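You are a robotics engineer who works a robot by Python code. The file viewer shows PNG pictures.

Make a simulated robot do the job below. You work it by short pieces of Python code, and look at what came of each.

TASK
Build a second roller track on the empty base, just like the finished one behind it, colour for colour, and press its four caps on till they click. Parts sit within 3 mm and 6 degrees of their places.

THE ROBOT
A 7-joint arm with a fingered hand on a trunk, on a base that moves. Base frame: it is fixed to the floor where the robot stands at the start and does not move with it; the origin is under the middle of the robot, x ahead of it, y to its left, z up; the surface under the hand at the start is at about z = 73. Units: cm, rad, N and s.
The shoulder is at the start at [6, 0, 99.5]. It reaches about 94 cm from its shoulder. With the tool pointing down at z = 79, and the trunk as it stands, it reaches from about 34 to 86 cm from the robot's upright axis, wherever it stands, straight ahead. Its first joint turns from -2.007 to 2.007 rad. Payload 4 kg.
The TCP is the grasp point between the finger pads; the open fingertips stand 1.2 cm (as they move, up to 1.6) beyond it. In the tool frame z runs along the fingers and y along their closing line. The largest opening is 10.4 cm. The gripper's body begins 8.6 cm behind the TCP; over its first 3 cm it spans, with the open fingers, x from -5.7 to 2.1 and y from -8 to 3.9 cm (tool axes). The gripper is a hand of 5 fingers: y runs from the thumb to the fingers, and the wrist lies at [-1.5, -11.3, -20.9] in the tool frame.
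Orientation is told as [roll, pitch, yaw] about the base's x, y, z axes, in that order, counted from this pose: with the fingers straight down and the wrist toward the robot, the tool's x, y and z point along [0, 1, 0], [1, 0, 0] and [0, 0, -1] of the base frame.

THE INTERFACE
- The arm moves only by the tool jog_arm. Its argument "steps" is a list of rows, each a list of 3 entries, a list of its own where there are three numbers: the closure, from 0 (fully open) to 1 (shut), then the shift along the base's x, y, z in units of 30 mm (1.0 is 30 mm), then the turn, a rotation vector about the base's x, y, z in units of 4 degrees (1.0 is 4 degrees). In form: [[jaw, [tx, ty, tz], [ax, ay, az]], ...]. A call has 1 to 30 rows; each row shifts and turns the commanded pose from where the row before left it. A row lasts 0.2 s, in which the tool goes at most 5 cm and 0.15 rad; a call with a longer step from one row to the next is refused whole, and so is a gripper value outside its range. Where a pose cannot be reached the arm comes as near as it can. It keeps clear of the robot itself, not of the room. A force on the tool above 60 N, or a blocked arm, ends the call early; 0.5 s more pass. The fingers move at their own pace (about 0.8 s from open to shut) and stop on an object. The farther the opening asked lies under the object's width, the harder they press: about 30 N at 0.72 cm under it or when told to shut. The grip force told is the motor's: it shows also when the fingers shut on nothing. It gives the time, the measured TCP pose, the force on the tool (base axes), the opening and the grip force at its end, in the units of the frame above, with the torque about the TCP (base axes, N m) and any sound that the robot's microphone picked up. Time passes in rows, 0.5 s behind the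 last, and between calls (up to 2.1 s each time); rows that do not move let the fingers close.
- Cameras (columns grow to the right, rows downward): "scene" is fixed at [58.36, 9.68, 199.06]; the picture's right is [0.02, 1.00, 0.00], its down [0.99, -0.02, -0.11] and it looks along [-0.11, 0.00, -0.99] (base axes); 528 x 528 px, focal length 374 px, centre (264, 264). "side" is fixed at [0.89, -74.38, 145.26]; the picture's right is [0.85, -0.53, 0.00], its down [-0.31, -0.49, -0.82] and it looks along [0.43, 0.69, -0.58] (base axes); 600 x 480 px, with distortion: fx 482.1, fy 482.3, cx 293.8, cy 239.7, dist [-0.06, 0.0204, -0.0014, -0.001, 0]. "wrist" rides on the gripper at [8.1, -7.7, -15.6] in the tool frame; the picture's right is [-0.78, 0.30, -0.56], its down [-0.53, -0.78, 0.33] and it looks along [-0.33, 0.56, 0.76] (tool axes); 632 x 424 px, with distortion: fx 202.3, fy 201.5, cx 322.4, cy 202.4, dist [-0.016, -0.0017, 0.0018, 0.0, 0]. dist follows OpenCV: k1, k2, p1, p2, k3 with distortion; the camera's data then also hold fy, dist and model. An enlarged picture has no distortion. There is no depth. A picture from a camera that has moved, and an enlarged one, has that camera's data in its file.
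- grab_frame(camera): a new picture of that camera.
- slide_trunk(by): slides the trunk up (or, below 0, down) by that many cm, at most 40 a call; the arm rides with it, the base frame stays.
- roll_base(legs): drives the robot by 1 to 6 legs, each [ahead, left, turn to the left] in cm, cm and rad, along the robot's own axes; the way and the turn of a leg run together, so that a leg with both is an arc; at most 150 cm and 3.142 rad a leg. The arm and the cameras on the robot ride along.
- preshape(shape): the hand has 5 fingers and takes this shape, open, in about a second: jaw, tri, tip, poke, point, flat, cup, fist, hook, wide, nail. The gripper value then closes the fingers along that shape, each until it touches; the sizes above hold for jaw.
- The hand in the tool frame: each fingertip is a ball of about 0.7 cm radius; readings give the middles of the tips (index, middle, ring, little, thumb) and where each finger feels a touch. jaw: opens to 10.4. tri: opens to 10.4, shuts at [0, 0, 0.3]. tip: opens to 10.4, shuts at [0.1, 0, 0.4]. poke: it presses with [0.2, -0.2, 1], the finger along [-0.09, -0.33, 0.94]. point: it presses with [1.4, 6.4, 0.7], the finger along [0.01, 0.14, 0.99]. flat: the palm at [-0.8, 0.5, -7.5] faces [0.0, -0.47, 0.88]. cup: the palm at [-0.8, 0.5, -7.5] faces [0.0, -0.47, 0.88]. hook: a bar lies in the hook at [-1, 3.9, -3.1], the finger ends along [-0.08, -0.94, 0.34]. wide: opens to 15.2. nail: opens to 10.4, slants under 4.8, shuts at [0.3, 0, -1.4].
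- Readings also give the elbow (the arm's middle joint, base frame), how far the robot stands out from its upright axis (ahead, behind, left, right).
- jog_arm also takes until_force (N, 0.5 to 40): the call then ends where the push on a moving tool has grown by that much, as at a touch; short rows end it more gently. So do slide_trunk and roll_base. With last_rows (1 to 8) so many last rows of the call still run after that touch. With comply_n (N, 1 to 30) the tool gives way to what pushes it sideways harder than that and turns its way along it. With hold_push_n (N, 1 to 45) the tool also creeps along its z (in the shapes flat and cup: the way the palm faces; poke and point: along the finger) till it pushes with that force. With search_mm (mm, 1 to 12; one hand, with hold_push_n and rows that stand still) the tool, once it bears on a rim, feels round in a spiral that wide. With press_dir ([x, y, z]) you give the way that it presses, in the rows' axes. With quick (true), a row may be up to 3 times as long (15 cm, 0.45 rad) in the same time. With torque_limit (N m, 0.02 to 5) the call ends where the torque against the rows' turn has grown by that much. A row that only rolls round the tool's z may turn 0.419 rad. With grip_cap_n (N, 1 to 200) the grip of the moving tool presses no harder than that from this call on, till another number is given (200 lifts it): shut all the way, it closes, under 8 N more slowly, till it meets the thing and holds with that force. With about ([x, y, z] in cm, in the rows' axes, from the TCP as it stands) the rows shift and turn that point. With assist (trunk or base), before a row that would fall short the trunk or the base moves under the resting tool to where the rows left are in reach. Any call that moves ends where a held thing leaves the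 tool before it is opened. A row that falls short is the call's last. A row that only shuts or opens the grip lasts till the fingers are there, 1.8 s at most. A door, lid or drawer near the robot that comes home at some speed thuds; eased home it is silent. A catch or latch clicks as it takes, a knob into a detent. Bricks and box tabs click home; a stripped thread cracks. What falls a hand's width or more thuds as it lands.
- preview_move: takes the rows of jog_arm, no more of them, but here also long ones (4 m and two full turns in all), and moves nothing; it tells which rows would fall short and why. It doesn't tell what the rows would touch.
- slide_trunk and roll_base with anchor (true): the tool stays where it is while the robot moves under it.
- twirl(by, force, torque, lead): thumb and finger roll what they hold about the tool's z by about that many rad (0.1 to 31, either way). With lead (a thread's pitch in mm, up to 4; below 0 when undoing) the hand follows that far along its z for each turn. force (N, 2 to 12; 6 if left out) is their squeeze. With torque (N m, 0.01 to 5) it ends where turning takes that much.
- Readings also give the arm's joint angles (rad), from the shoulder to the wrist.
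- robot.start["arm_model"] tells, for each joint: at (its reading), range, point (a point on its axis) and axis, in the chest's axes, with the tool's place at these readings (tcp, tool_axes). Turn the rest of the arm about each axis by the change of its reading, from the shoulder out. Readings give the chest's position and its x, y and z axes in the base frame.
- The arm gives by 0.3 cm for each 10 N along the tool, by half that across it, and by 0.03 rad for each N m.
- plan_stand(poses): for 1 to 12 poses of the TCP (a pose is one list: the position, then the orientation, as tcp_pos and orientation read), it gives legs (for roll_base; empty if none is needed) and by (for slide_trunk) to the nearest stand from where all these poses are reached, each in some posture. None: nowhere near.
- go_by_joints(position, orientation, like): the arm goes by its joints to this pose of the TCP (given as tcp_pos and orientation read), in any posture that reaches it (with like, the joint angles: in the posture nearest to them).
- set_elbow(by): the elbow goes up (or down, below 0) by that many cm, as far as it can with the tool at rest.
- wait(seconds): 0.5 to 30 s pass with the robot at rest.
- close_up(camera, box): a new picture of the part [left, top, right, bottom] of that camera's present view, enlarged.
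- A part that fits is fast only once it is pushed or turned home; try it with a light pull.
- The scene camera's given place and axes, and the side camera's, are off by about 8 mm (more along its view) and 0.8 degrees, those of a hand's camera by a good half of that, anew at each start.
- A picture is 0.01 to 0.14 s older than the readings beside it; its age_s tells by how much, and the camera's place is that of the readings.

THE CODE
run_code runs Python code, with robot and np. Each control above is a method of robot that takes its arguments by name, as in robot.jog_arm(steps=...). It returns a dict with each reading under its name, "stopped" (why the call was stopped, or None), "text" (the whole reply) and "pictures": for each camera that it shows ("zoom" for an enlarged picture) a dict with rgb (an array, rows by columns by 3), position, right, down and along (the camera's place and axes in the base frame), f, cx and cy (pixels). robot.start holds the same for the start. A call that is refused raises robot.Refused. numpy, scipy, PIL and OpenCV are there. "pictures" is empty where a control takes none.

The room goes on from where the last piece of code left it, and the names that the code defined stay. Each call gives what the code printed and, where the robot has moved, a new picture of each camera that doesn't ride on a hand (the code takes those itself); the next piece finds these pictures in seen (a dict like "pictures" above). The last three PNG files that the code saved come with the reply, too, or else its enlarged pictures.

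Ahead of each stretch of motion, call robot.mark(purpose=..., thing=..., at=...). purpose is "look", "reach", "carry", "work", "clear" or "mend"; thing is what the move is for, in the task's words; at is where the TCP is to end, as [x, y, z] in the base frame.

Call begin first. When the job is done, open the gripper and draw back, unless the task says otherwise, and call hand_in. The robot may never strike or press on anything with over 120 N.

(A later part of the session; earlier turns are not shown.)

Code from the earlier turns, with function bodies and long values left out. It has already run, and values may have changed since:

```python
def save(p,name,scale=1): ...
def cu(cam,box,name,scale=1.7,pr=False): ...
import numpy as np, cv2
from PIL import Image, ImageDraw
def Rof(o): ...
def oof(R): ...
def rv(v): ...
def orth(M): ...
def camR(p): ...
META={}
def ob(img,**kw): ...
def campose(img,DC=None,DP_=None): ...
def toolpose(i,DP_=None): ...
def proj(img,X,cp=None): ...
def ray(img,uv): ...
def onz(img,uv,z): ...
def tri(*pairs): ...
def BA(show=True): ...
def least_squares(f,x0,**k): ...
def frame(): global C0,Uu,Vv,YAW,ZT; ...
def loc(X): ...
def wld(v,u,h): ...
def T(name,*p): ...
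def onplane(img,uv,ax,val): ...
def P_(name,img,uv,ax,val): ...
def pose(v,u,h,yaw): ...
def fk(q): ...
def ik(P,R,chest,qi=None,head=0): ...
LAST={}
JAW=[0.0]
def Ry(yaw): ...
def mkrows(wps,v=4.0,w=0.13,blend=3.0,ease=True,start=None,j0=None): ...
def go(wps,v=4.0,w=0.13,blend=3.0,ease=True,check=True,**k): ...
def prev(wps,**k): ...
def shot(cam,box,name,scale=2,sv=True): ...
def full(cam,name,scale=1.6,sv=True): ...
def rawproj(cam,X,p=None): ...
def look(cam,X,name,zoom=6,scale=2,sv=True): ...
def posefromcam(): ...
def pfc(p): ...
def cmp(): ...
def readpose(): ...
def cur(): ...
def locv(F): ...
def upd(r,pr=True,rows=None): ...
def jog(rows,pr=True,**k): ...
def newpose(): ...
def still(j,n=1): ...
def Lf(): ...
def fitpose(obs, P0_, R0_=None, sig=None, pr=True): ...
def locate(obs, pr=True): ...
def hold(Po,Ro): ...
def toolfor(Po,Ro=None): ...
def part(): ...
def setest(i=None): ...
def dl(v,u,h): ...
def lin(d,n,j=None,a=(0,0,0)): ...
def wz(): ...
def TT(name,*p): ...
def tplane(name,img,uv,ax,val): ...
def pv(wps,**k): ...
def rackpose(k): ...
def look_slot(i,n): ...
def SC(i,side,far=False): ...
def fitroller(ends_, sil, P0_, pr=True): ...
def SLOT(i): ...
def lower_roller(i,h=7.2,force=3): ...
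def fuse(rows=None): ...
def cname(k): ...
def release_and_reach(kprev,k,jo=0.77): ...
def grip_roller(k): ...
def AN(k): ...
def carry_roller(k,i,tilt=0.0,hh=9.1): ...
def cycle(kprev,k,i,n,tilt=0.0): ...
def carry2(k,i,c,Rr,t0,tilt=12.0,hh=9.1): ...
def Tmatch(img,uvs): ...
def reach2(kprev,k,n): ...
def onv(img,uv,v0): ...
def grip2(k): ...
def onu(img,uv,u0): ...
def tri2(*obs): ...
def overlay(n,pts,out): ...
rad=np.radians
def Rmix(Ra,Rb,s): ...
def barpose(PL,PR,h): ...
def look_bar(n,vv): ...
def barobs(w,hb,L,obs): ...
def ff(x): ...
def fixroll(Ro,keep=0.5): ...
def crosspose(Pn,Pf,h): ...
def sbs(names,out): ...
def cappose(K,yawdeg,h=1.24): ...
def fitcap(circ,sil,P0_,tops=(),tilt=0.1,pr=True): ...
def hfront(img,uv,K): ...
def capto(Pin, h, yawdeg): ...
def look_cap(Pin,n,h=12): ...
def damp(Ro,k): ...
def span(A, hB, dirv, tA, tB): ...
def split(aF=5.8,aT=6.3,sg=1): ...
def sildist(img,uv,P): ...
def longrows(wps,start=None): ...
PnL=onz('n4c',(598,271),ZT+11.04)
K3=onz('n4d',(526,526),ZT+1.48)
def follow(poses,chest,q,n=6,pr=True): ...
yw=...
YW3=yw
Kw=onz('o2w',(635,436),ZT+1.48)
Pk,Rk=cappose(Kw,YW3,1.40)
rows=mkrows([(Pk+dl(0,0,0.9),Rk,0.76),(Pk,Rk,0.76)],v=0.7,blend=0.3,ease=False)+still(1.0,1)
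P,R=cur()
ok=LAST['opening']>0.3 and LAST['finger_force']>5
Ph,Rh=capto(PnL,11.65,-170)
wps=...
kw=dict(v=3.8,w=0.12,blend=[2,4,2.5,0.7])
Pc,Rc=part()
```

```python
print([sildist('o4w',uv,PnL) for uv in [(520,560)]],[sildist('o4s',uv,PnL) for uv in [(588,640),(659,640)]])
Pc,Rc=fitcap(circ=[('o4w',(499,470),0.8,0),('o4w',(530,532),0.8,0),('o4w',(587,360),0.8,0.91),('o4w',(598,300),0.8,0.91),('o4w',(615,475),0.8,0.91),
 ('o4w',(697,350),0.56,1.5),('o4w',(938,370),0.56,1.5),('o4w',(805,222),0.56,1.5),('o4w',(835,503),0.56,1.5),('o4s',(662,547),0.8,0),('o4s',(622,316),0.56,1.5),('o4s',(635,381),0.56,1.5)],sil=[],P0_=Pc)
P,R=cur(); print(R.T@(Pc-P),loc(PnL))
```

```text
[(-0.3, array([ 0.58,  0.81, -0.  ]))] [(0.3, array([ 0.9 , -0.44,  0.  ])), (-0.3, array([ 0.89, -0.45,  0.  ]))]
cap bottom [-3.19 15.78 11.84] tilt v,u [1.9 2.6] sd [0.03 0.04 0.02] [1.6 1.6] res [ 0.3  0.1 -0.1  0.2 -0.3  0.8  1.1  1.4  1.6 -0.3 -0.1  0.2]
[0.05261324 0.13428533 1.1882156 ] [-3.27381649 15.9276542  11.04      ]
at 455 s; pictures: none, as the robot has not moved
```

```python
hold(Pc,damp(Rc,0.5))
P1,R1=capto(PnL,11.4,-170); P2,_=capto(PnL,10.26,-170)
rows=mkrows([(P1,R1,1.0)],v=0.4,ease=False)+lin(P2-P1,4,1.0)
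jog(rows,until_force=3)
print('cap bottom',loc(part()[0]).round(2))
look('wrist',wld(-3.3,15.95,10.8),'o5w',5); look('side',wld(-3.3,15.95,11.5),'o5s',14)
```

```text
in tool [0.05 0.13 1.19]
t 456.3 loc [-3.19 16.04 11.44] read [-3.12 16.08 11.44] ori [ 0.019  0.021 -2.967] F [-0.6 -1.1  1.4] Tq [ 0.    0.   -0.02] open 0.87 gf 8.1 stop None
    touch: [[0.57, 0.75, 0.32], [-0.49, 0.55, 0.31], -, -, [-0.01, -0.73, 0.2]]
cap bottom [-3.29 15.95 10.25]
at 456 s; pictures: scene, side, o5w.png, o5s.png
```

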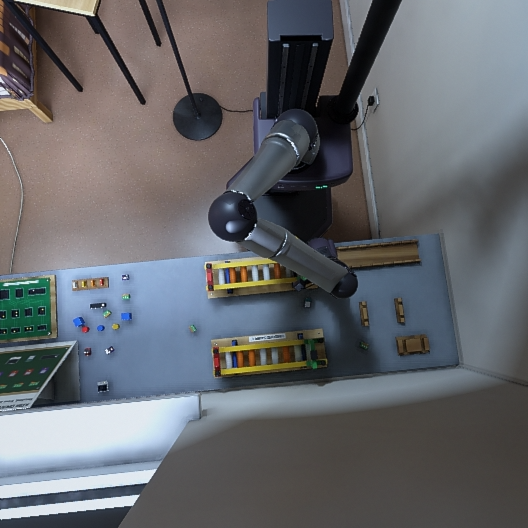

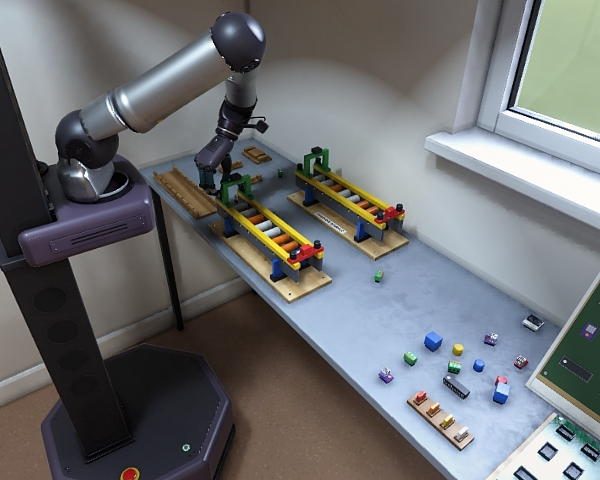

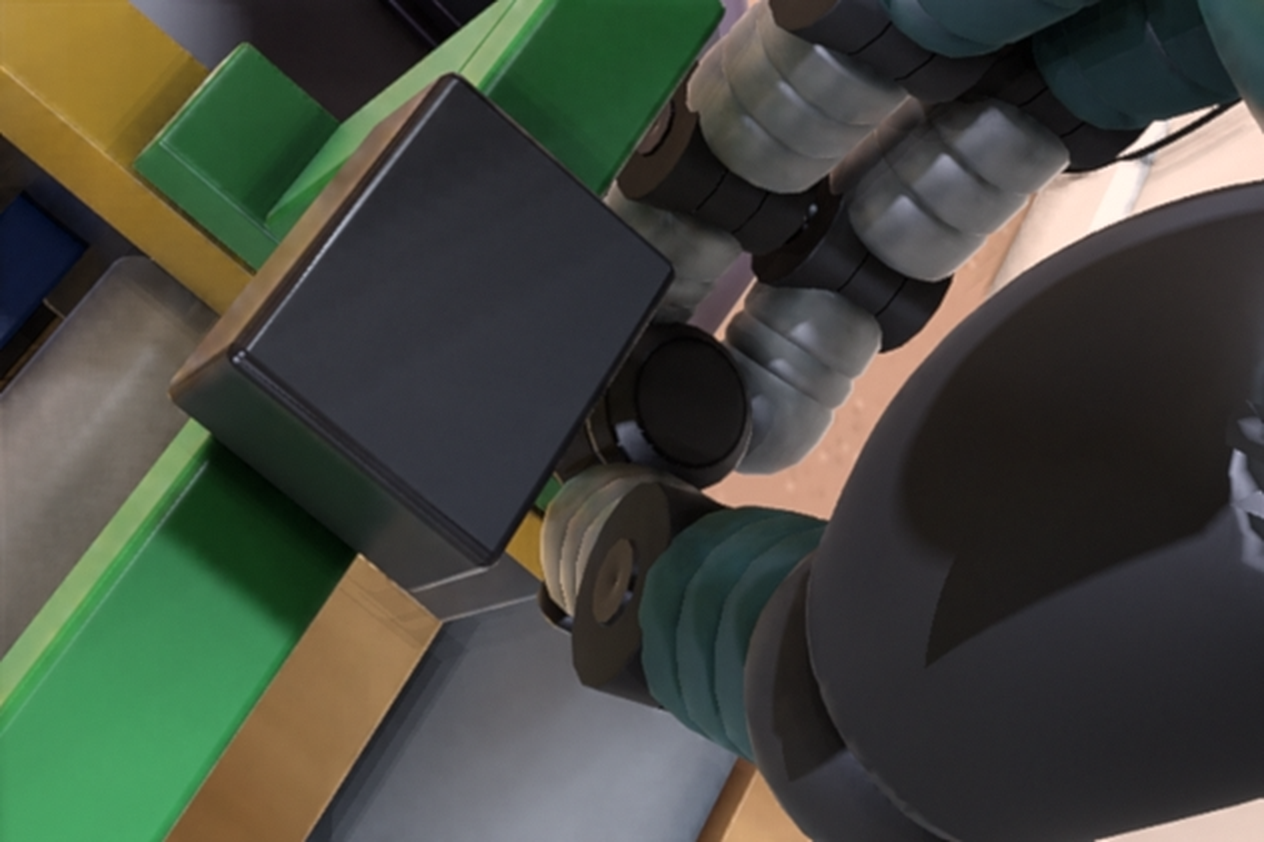

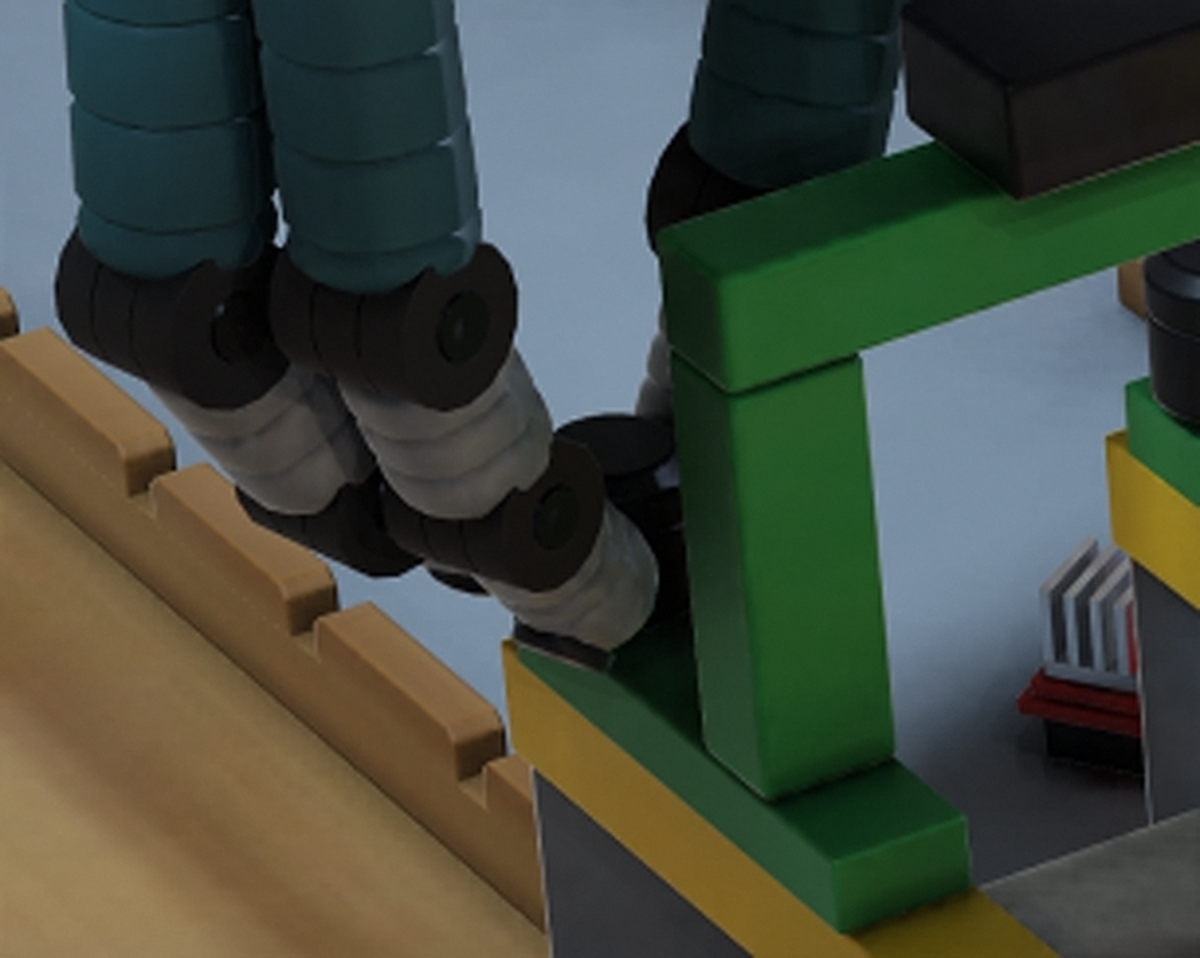

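```python
def ontool(img,uv,x0):
    Pt,Rt=toolpose(META[img]['pose']); t,e=ray(img,uv); t=Rt.T@(t-Pt); e=Rt.T@e; return t+e*(x0-t[0])/e[0]
for img,pts in [('d4',[(305,850),(322,745),(350,565),(385,390)]),('f2',[(385,828),(398,735),(421,585),(450,410)])]:
    print(img,[ontool(img,uv,0).round(2) for uv in pts])
print('IP side cap by wrist',[ontool('l3v',(670,310),x).round(2) for x in (0.85,0.95)])
print('tip by wrist',ontool('l3v',(615,468),0).round(2))
TH=np.array([-0.02,-6.05,0.36]); FM=np.array([0.0,5.85,0.40])
PL,RL=span(wld(-3.28,15.93+0.12,12.49),9.94+0.15,dl(0,-1,0),TH,FM)
print(loc(PL).round(2),oof(RL).round(3),loc(PL+RL@FM).round(2))
for n,t in [('ring',[-2.5,-0.7,-5.5]),('little',[-3.6,-0.8,-6.15])]: print(n,loc(PL+RL@np.array(t)).round(2))
for uv in [(322,745),(350,565),(385,390)]: print(loc(PL+RL@ontool('d4',uv,0)).round(2))
```

```text
d4 [array([ 0.  , -5.84,  0.1 ]), array([-0.  , -5.26, -1.92]), array([ 0.  , -4.31, -5.31]), array([ 0.  , -3.26, -8.49])]
f2 [array([ 0.  , -5.82,  0.12]), array([ 0.  , -5.27, -1.93]), array([ 0.  , -4.34, -5.17]), array([ 0.  , -3.24, -8.86])]
IP side cap by wrist [array([ 0.85, -5.48, -1.73]), array([ 0.95, -5.52, -1.94])]
tip by wrist [ 0.   -6.03 -0.02]
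[-3.27 10.05 11.64] [-0.     0.2   -1.498] [-3.28  4.39 10.09]
ring [-5.77  9.65 17.17]
little [-6.87  9.62 17.83]
[-3.26 14.82 14.57]
[-3.26 13.22 17.7 ]
[-3.26 11.56 20.61]
at 456 s; pictures: none, as the robot has not moved
```

```python
print('closed thumb IP',ontool('o4s',(885,135),0.9).round(2),'index DIP',ontool('o4s',(563,421),1.85).round(2),'index PIP',ontool('o4s',(467,208),2.1).round(2))
def balls(c):
    s=min(c,0.92)/0.92; L=lambda a,b:np.array(a)*(1-s)+np.array(b)*s; out=[]
    chains=[[(L([0,-6.0,.3],[0,-1.25,.3]),.72),(L([0,-5.4,-1.85],[0,-2.4,-1.6]),.88),(L([0,-4.35,-5.2],[0,-3.6,-4.9]),.92),(np.array([0,-3.25,-8.6]),1.4)],
     [(L([.88,5.85,.4],[.93,1,.4]),.75),(L([1,5.1,-1.5],[1.05,2.6,-.8]),.9),(L([1.1,4.3,-3.8],[1.2,3.6,-3.0]),.98),(np.array([1.3,2.2,-7.5]),1.0)],
     [(L([-.88,5.85,.4],[-.88,1,.4]),.75),(L([-.9,6.2,-1.7],[-.95,2.9,-.5]),.9),(L([-.9,5.6,-4.3],[-.9,4,-3.0]),.98),(np.array([-.9,2.6,-8.3]),1.0)],
     [(np.array([-2.5,-.7,-5.5]),.75),(np.array([-2.6,.6,-3.9]),.88),(np.array([-2.7,3,-4]),.95)],[(np.array([-3.65,-.8,-6.15]),.7),(np.array([-4,.4,-4.8]),.8),(np.array([-4.4,2.2,-5]),.85)]]
    for k,ch in enumerate(chains):
        for (a,ra),(b,rb) in zip(ch[:-1],ch[1:]):
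            for t in np.linspace(0,1,5): out.append((k,a+(b-a)*t,ra+(rb-ra)*t))
    return out
BOX={'box':([-1.17,11.72,15.4],[1.17,13.66,16.6]),'beam':([-3.96,12.09,14.2],[3.96,13.28,15.4]),'legn':([-3.95,12.09,10],[-2.6,13.28,14.2]),'legf':([2.6,12.09,10],[3.95,13.28,14.2]),'capn':([-4.07,15.13,10],[-2.47,16.73,11.77]),'capf':([2.46,15.13,10],[4.06,16.73,11.77])}
def clear(P,R,c,skip=()):
    best=(9,)
    for k,p,r in balls(c):
        X=loc(P+R@p)
        for n,(a,b) in BOX.items():
            if n in skip: continue
            d=np.linalg.norm(np.maximum(0,np.maximum(np.array(a)-X,X-np.array(b))))-r
            if d<best[0]: best=(round(d,2),'timrl'[k],n)
    return best
def pathclear(rows,skip=(),start=None,j0=None):
    P,R=start or cur(); j=JAW[0] if j0 is None else j0; out=[]
    for c,t,a in rows:
        P=P+3*np.array(t); R=rv(np.radians(4)*np.array(a))@R
        out.append(min(clear(P,R,c,skip),clear(P,R,j,skip))); j=c
    return out
for c in (0,0.1,0.15,0.2,0.3):
    THc=np.array([-0.02,-6.03+5.2*c,0.33]); FMc=np.array([0,5.85-5.2*c,0.42])
    r=[]
    for vv in (-3.28,3.27):
        Pq,Rq=span(wld(vv,16.1,12.3),9.94,dl(0,-1,0),THc,FMc); r.append(clear(Pq,Rq,c,('capn','capf')))
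    print(c,r,loc(Pq+Rq@FMc).round(1))
```

```text
closed thumb IP [ 0.9  -2.28 -1.71] index DIP [ 1.85  2.01 -1.08] index PIP [ 2.1   2.92 -3.51]
0 [(np.float64(0.16), 't', 'beam'), (np.float64(0.16), 't', 'beam')] [3.3 4.5 9.9]
0.1 [(np.float64(0.38), 't', 'beam'), (np.float64(0.38), 't', 'beam')] [3.3 5.5 9.9]
0.15 [(np.float64(0.5), 't', 'beam'), (np.float64(0.5), 't', 'beam')] [3.3 6.1 9.9]
0.2 [(np.float64(0.61), 't', 'beam'), (np.float64(0.45), 'r', 'box')] [3.3 6.6 9.9]
0.3 [(np.float64(0.81), 't', 'beam'), (np.float64(0.1), 'r', 'box')] [3.3 7.7 9.9]
at 456 s; pictures: none, as the robot has not moved
```

```python
CL=0.17
THc=np.array([-0.02,-6.03+5.2*CL,0.33]); FMc=np.array([0,5.85-5.2*CL,0.42])
PL,RL=span(wld(-3.28,16.08,12.49),9.94+0.1,dl(0,-1,0),THc,FMc); print(loc(PL).round(2),oof(RL).round(3))
P,R=cur()
wps=[(P+dl(0,0.15,2.6),R,0.76),(wld(-3.3,16.8,17.4),Ry(YAW+rad(-145)),0.76),(wld(-3.3,13.2,19.0),Rmix(Ry(YAW+rad(-110)),RL,0.35),0.35),(PL+dl(0,0,5.6),RL,CL),(PL+dl(0,0.0,1.2),RL,CL)]
rows=still(0.78,1)+mkrows(wps,j0=0.78,v=2.6,w=0.125,blend=[0.8,1.5,1.5,1.5])
pc=pathclear(rows,('capn',)); print([float(x[0]) for x in pc],min(pc))
t=robot.preview_move(steps=rows)['text']; print(len(rows),t[:200])
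if t.startswith('every row') and min(pc)[0]>0.45:
    robot.mark(purpose='reach',thing='cap on the near left pin',at=PL.tolist())
    jog(rows,grip_cap_n=40); print(LAST['fingertips'])
    look('scene',wld(-3.3,11,14),'p1c',8); look('wrist',wld(-3.3,11.5,12),'p1w',2.6); look('side',wld(-3.3,11,13),'p1s',8)
```

```text
[-3.27 11.   11.61] [-0.     0.236 -1.498]
[0.85, 1.02, 1.1, 1.06, 1.01, 1.06, 1.1, 1.18, 1.38, 1.58, 1.91, 2.35, 2.69, 2.95, 2.38, 1.82, 1.31, 1.08] (np.float64(0.85), 'i', 'legn')
18 every row is in reach
fingertips at the last pose, as now bent (base frame): [[43.1, 20.1, 85.0], [41.3, 20.2, 85.1], [39.7, 19.7, 92.2], [38.5, 19.5, 92.7], [42.0, 22.2, 85.6]]
t 461.2 loc [-3.23 11.01 12.72] read [-3.25 10.97 12.79] ori [ 0.001  0.236 -1.571] F [ 0.8 -0.7 -0.3] Tq [-0.04 -0.01  0.02] open 8.4 gf 0.0 stop None
[[0.88, 5.03, 0.42], [-0.79, 5.0, 0.49], [-2.48, -0.67, -5.54], [-3.6, -0.7, -6.19], [-0.01, -5.09, 0.28]]
at 461 s; pictures: scene, side, p1c.png, p1w.png, p1s.png
```

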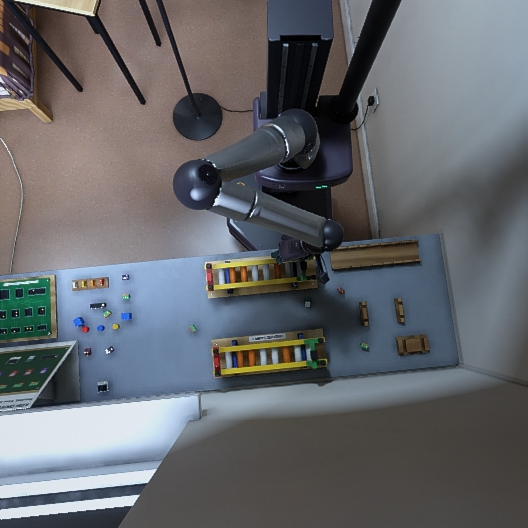

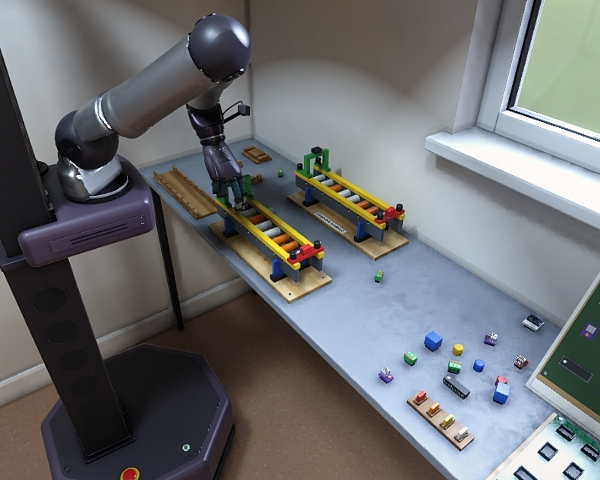

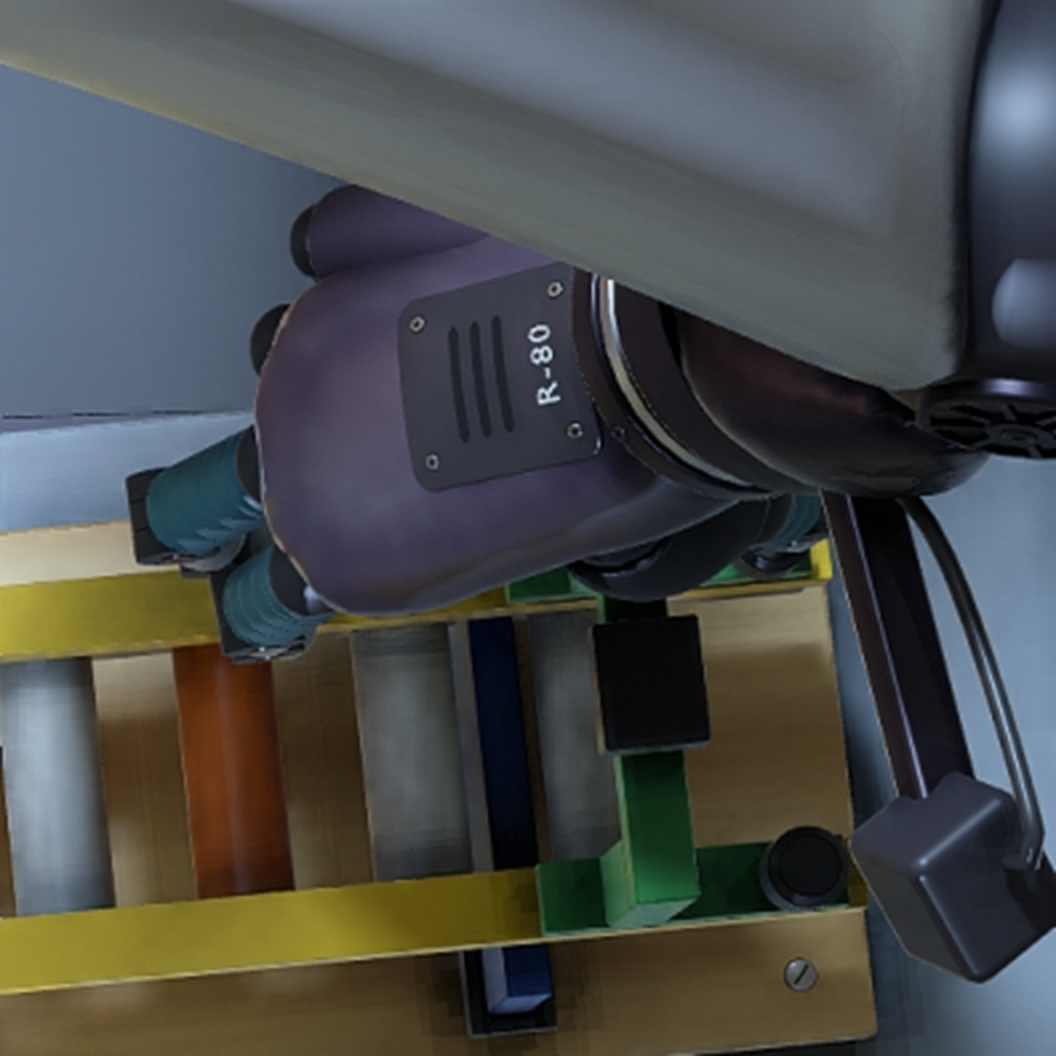

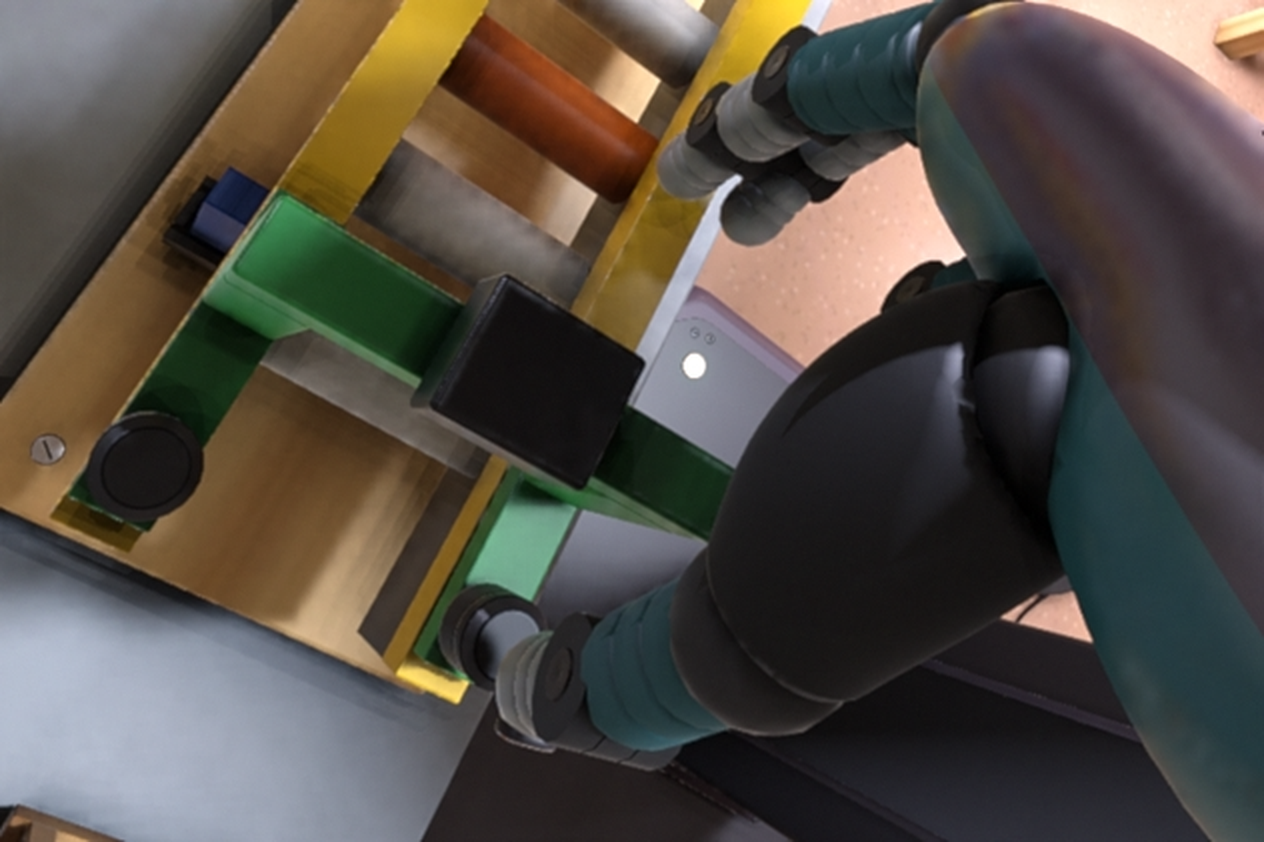

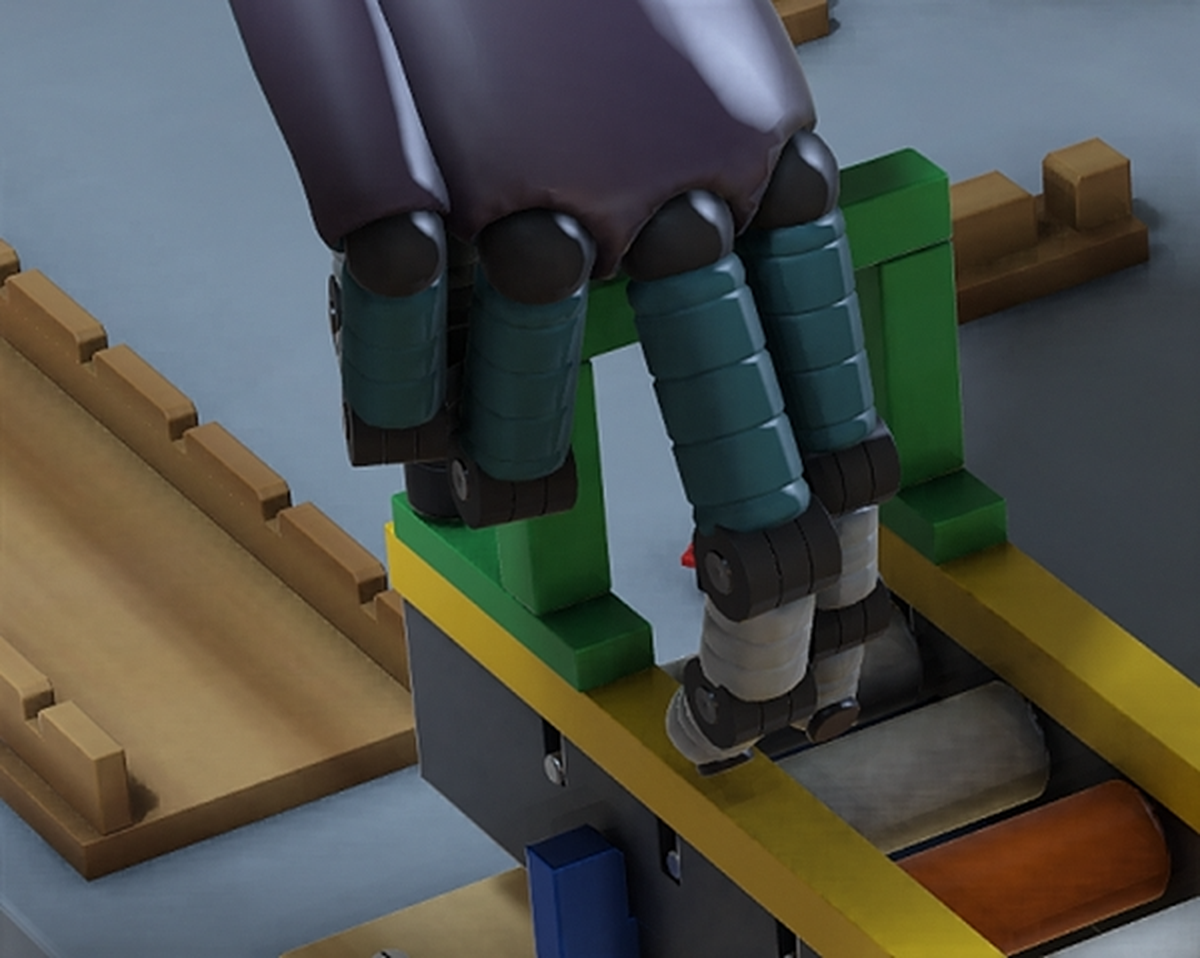

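```python
locate(Tmatch('p1c',[(417,323),(555,289),(432,461),(574,430)])+[('p1w','b_fl',(47,449)),('p1w',wld(1.16,11.71,16.6),(505,275)),('p1w',wld(-1.17,11.73,16.6),(644,362)),('p1w',wld(-1.16,13.66,16.6),(583,488))])
P,R=cur()
for n,t in zip('imrlt',LAST['fingertips']): print(n,loc(P+R@np.array(t)).round(2))
print('far cap',loc(onz('p1c',(809,866),ZT+11.77)).round(2),loc(onz('p1w',(143,470),ZT+11.77)).round(2))
look('wrist',wld(-3.3,16,12.7),'p2w',8); look('wrist',wld(-3.3,6.2,10.5),'p2v',9); look('side',wld(-3.3,6.2,10.5),'p2s',18)
```

```text
hand [-3.3  11.11 12.67] moved [-0.07  0.1  -0.05] [0.0005 0.0002 0.0002] res [ 1.  0.  0. -1.  1.  0.  2.  0.  1.  0.  0. -1.  1.  1. -3.  4.]
i [-2.42  6.32 11.08]
m [-4.09  6.37 11.02]
r [-5.78 10.46 18.21]
l [-6.9  10.34 18.85]
t [-3.31 16.13 13.59]
far cap [ 3.34 15.9  11.77] [ 3.33 15.97 11.77]
at 461 s; pictures: p2w.png, p2v.png, p2s.png
```

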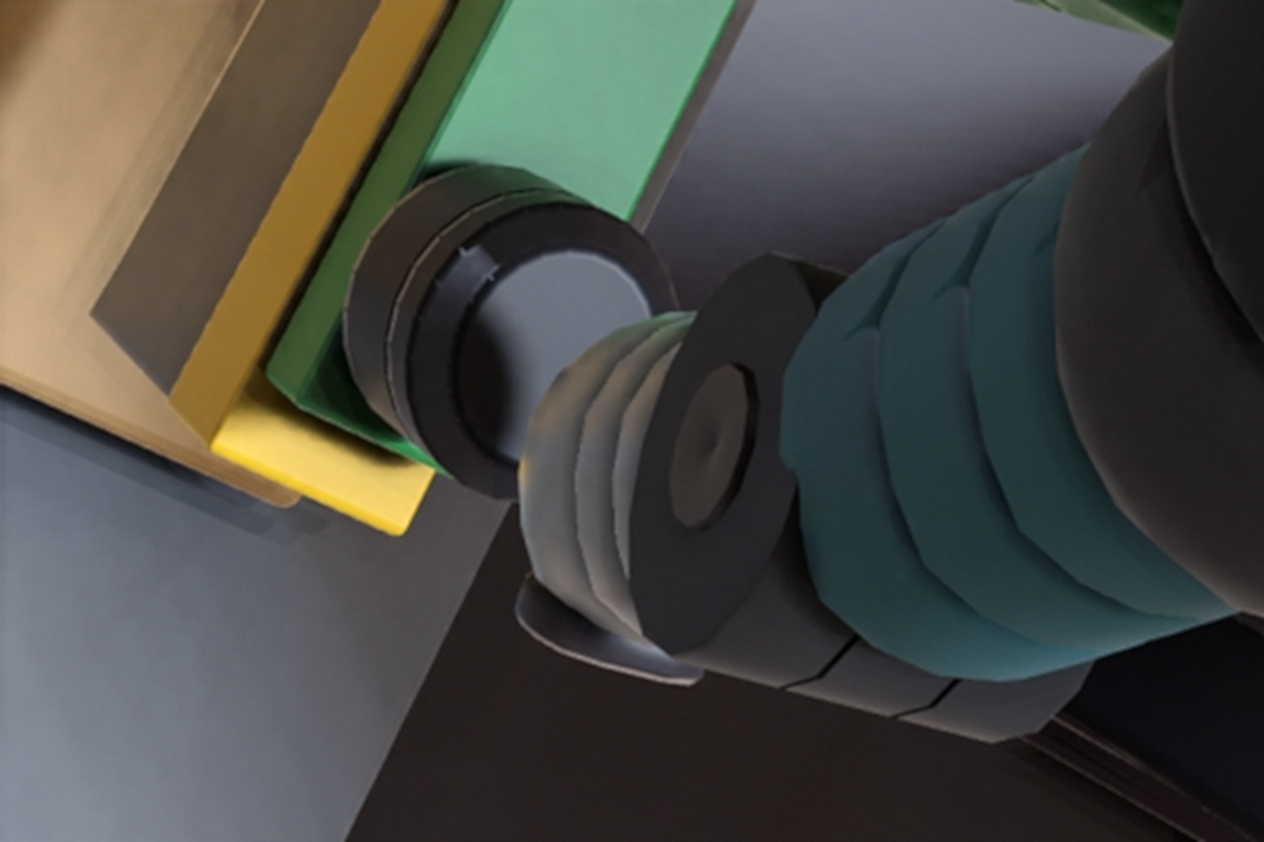

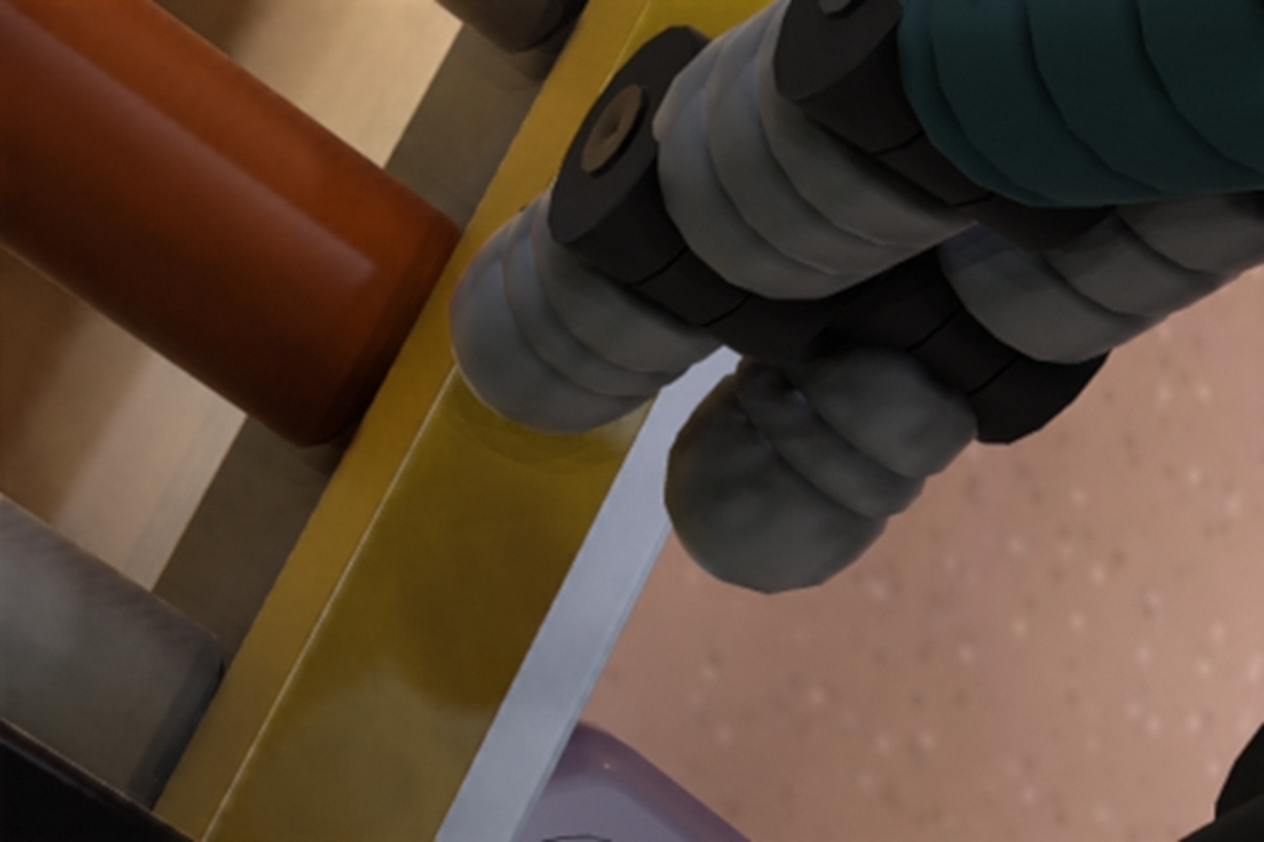

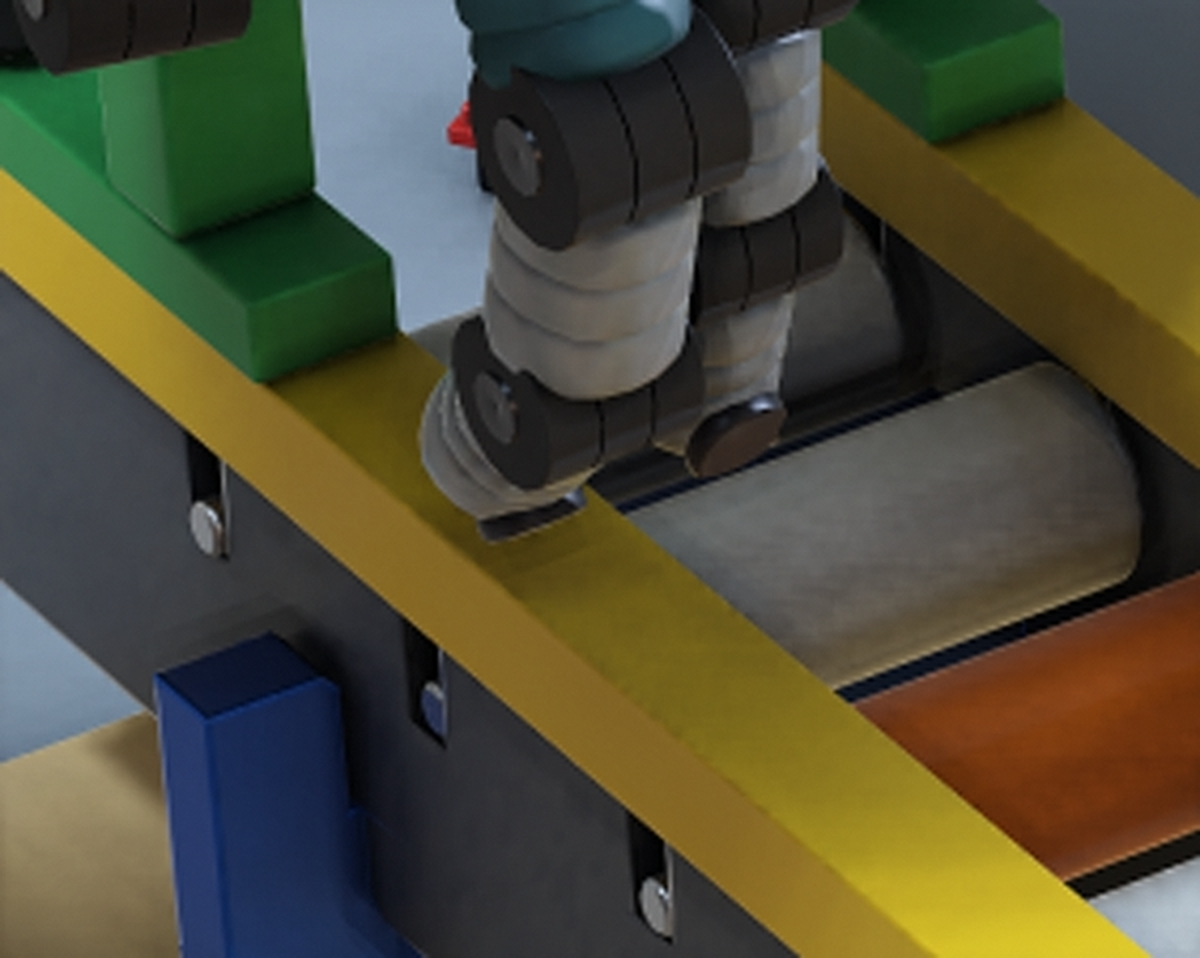

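```python
print('cap',loc(onz('p2w',(556,356),ZT+11.77)).round(2))
P,R=cur()
for x in (-0.1,0,0.1): tt=ontool('p2w',(673,478),x); print('thumb',tt.round(2),loc(P+R@tt).round(2))
print('middle');tri2(('p2s',(505,440)),('p2v',(775,485)))
print('index');tri2(('p2s',(705,388)),('p2v',(558,325)))
print('bar',[loc(onz('p2v',uv,ZT+9.25)).round(2) for uv in [(450,372),(205,840),(645,405),(437,840)]])
```

```text
cap [-3.25 15.95 11.77]
thumb [-0.1  -5.08  0.37] [-3.4  16.14 13.5 ]
thumb [ 0.   -5.11  0.17] [-3.3  16.12 13.71]
thumb [ 0.1  -5.15 -0.04] [-3.2  16.11 13.92]
middle
[-4.15  6.36 11.12] res [[-2.0, -0.0], [-0.0, -0.0]]
index
[-2.42  6.29 11.02] res [[-12.0, -0.0], [-1.0, -2.0]]
bar [array([-2.55,  6.19,  9.25]), array([-2.57,  9.73,  9.25]), array([-3.89,  5.56,  9.25]), array([-3.95,  8.91,  9.25])]
at 461 s; pictures: none, as the robot has not moved
```

```python
robot.mark(purpose='work',thing='cap on the near left pin',at=(cur()[0]+dl(0.05,-0.03,-1.3)).tolist())
P,R=cur(); CMD=P+dl(0.05,-0.03,-2.02); CMDR=rv(-Vv*0.02)@R
rows=lin(dl(0.05,-0.03,-0.85),2,CL,-Vv*0.02)+lin(dl(0,0,-1.17),7,CL)+still(CL,2)
jog(rows); split(5.0,4.8,-1)
print(LAST['fingertips'])
look('side',wld(0,-16,10),'p3r',8)
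look('wrist',wld(-3.3,15,12.7),'p3w',5)
look('side',wld(-3.3,11,13),'p3s',8)
```

```text
(off the commanded pose by [-0.04 -0.08  0.87] [-0.011 -0.001  0.003] )
t 464.0 loc [-3.28 11.   11.52] read [-3.3  10.85 11.59] ori [ 0.001  0.206 -1.567] F [ 0.1  1.8 23.4] Tq [-0.29  0.03  0.06] open 8.4 gf 0.0 stop None
    mean force: [-0.2, 1.13, 22.63] | touch: [[0.7, 5.64, 0.96], [-0.56, 5.06, 1.11], -, -, [0.05, -5.07, 0.87]]
on the cap 8.1, on the bar 14.5
[[0.88, 5.03, 0.42], [-0.88, 4.96, 0.29], [-2.48, -0.67, -5.54], [-3.6, -0.7, -6.19], [-0.04, -5.3, 0.23]]
at 464 s; pictures: scene, side, p3r.png, p3w.png, p3s.png
```

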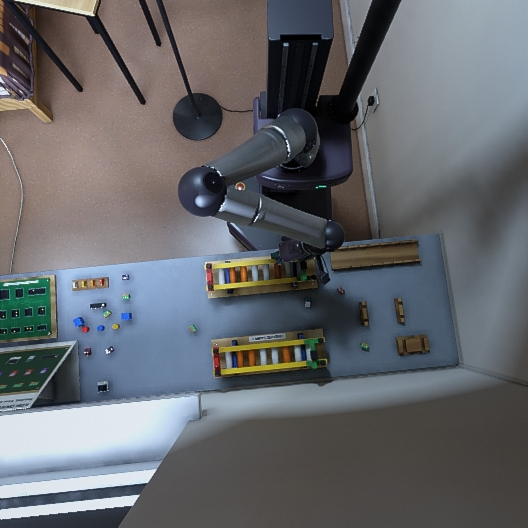

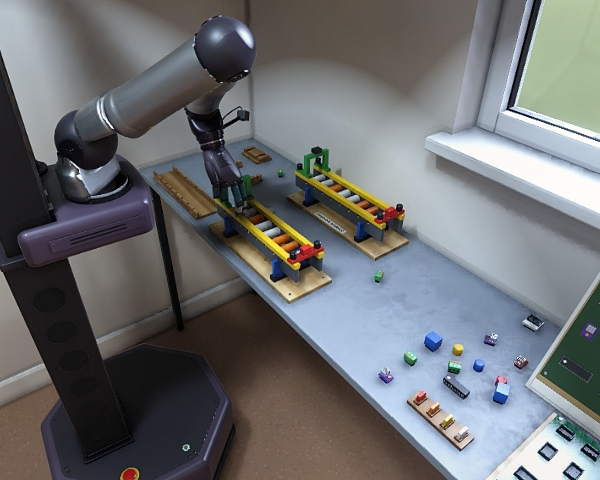

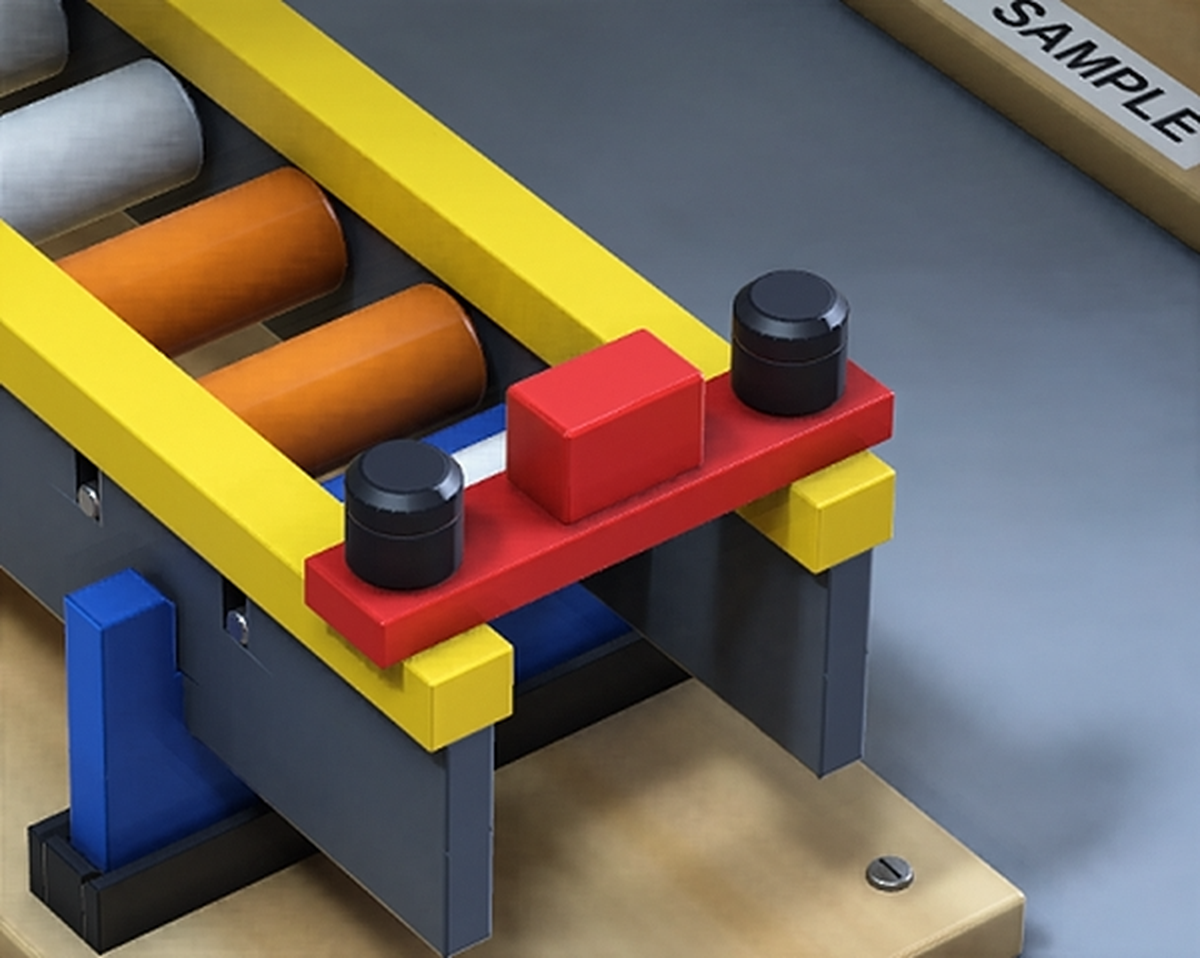

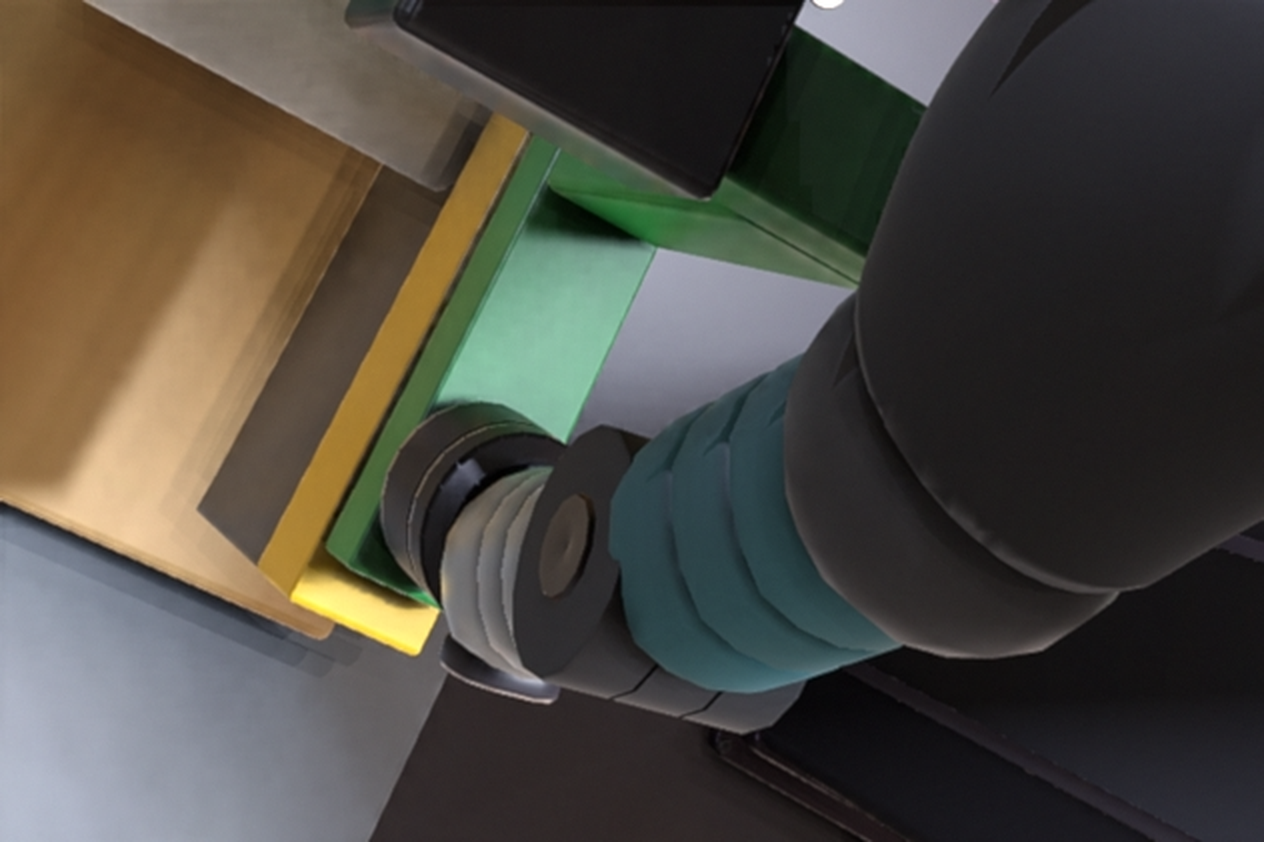

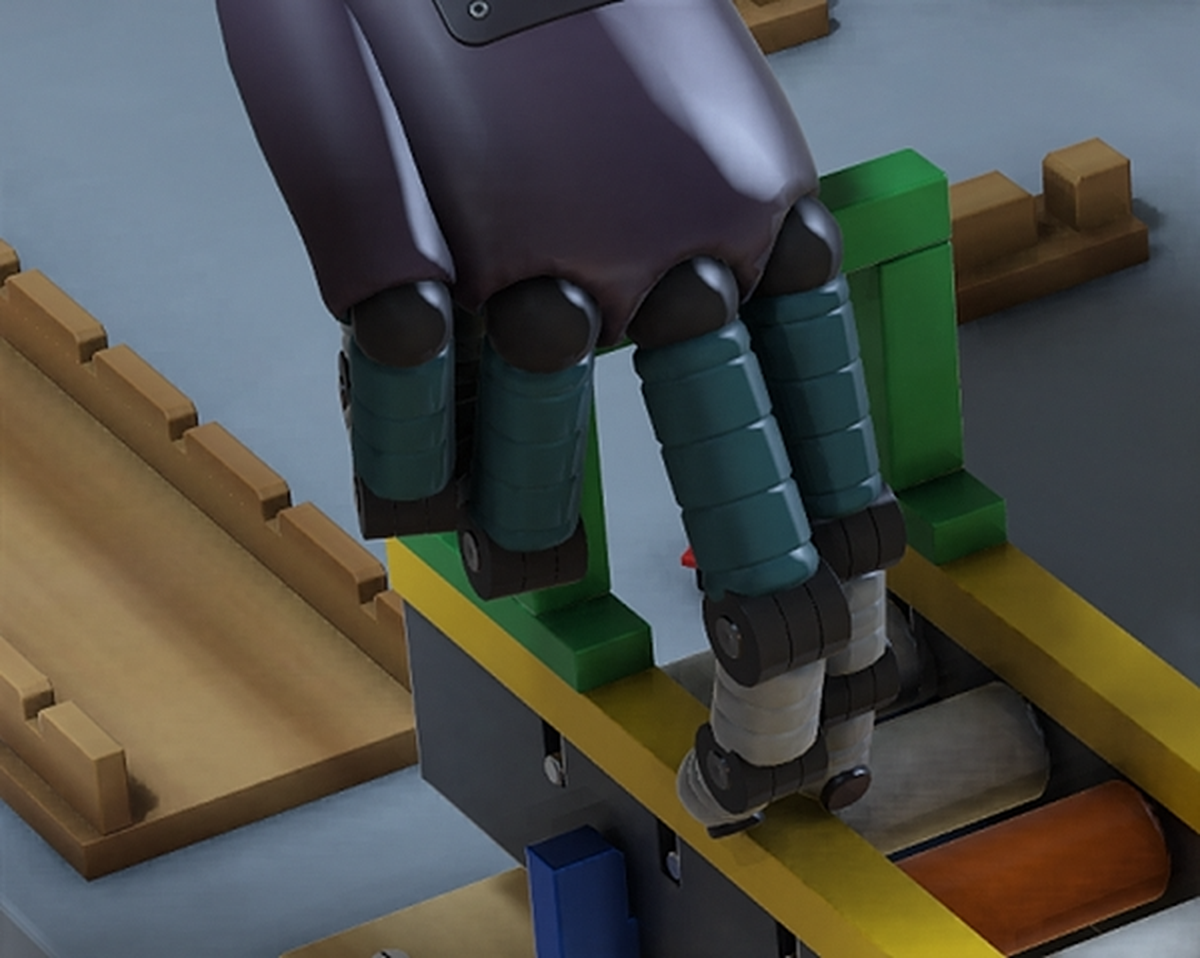

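```python
CMD=CMD+dl(0,0,-0.08); CMDR=rv(-Vv*0.035)@CMDR
rows=lin(dl(0,0,-0.08),4,CL,-Vv*0.035)+still(CL,2)
jog(rows); split(5.0,4.8,-1)
print(LAST['fingertips'])
look('side',wld(0,-16,10),'p4r',8)
look('wrist',wld(-3.3,15,12.7),'p4w',5)
```

```text
(off the commanded pose by [0.08 0.13 0.09] [ 0.023 -0.003 -0.002] )
t 465.6 loc [-3.2  11.13 11.52] read [-3.2  11.06 11.67] ori [ 0.006  0.194 -1.569] F [-1.3  0.4 27.5] Tq [0.41 0.06 0.02] open 8.81 gf 0.0 stop None
    mean force: [-1.27, 1.07, 29.26] | touch: [-, [-0.58, 5.08, 1.19], -, -, [0.0, -4.98, 0.77]] | heard: snap
on the cap 18.5, on the bar 10.8
[[0.87, 5.11, 0.41], [-0.92, 4.93, 0.43], [-2.48, -0.67, -5.54], [-3.6, -0.7, -6.19], [0.09, -5.07, 0.33]]
at 466 s; pictures: scene, side, p4r.png, p4w.png
```

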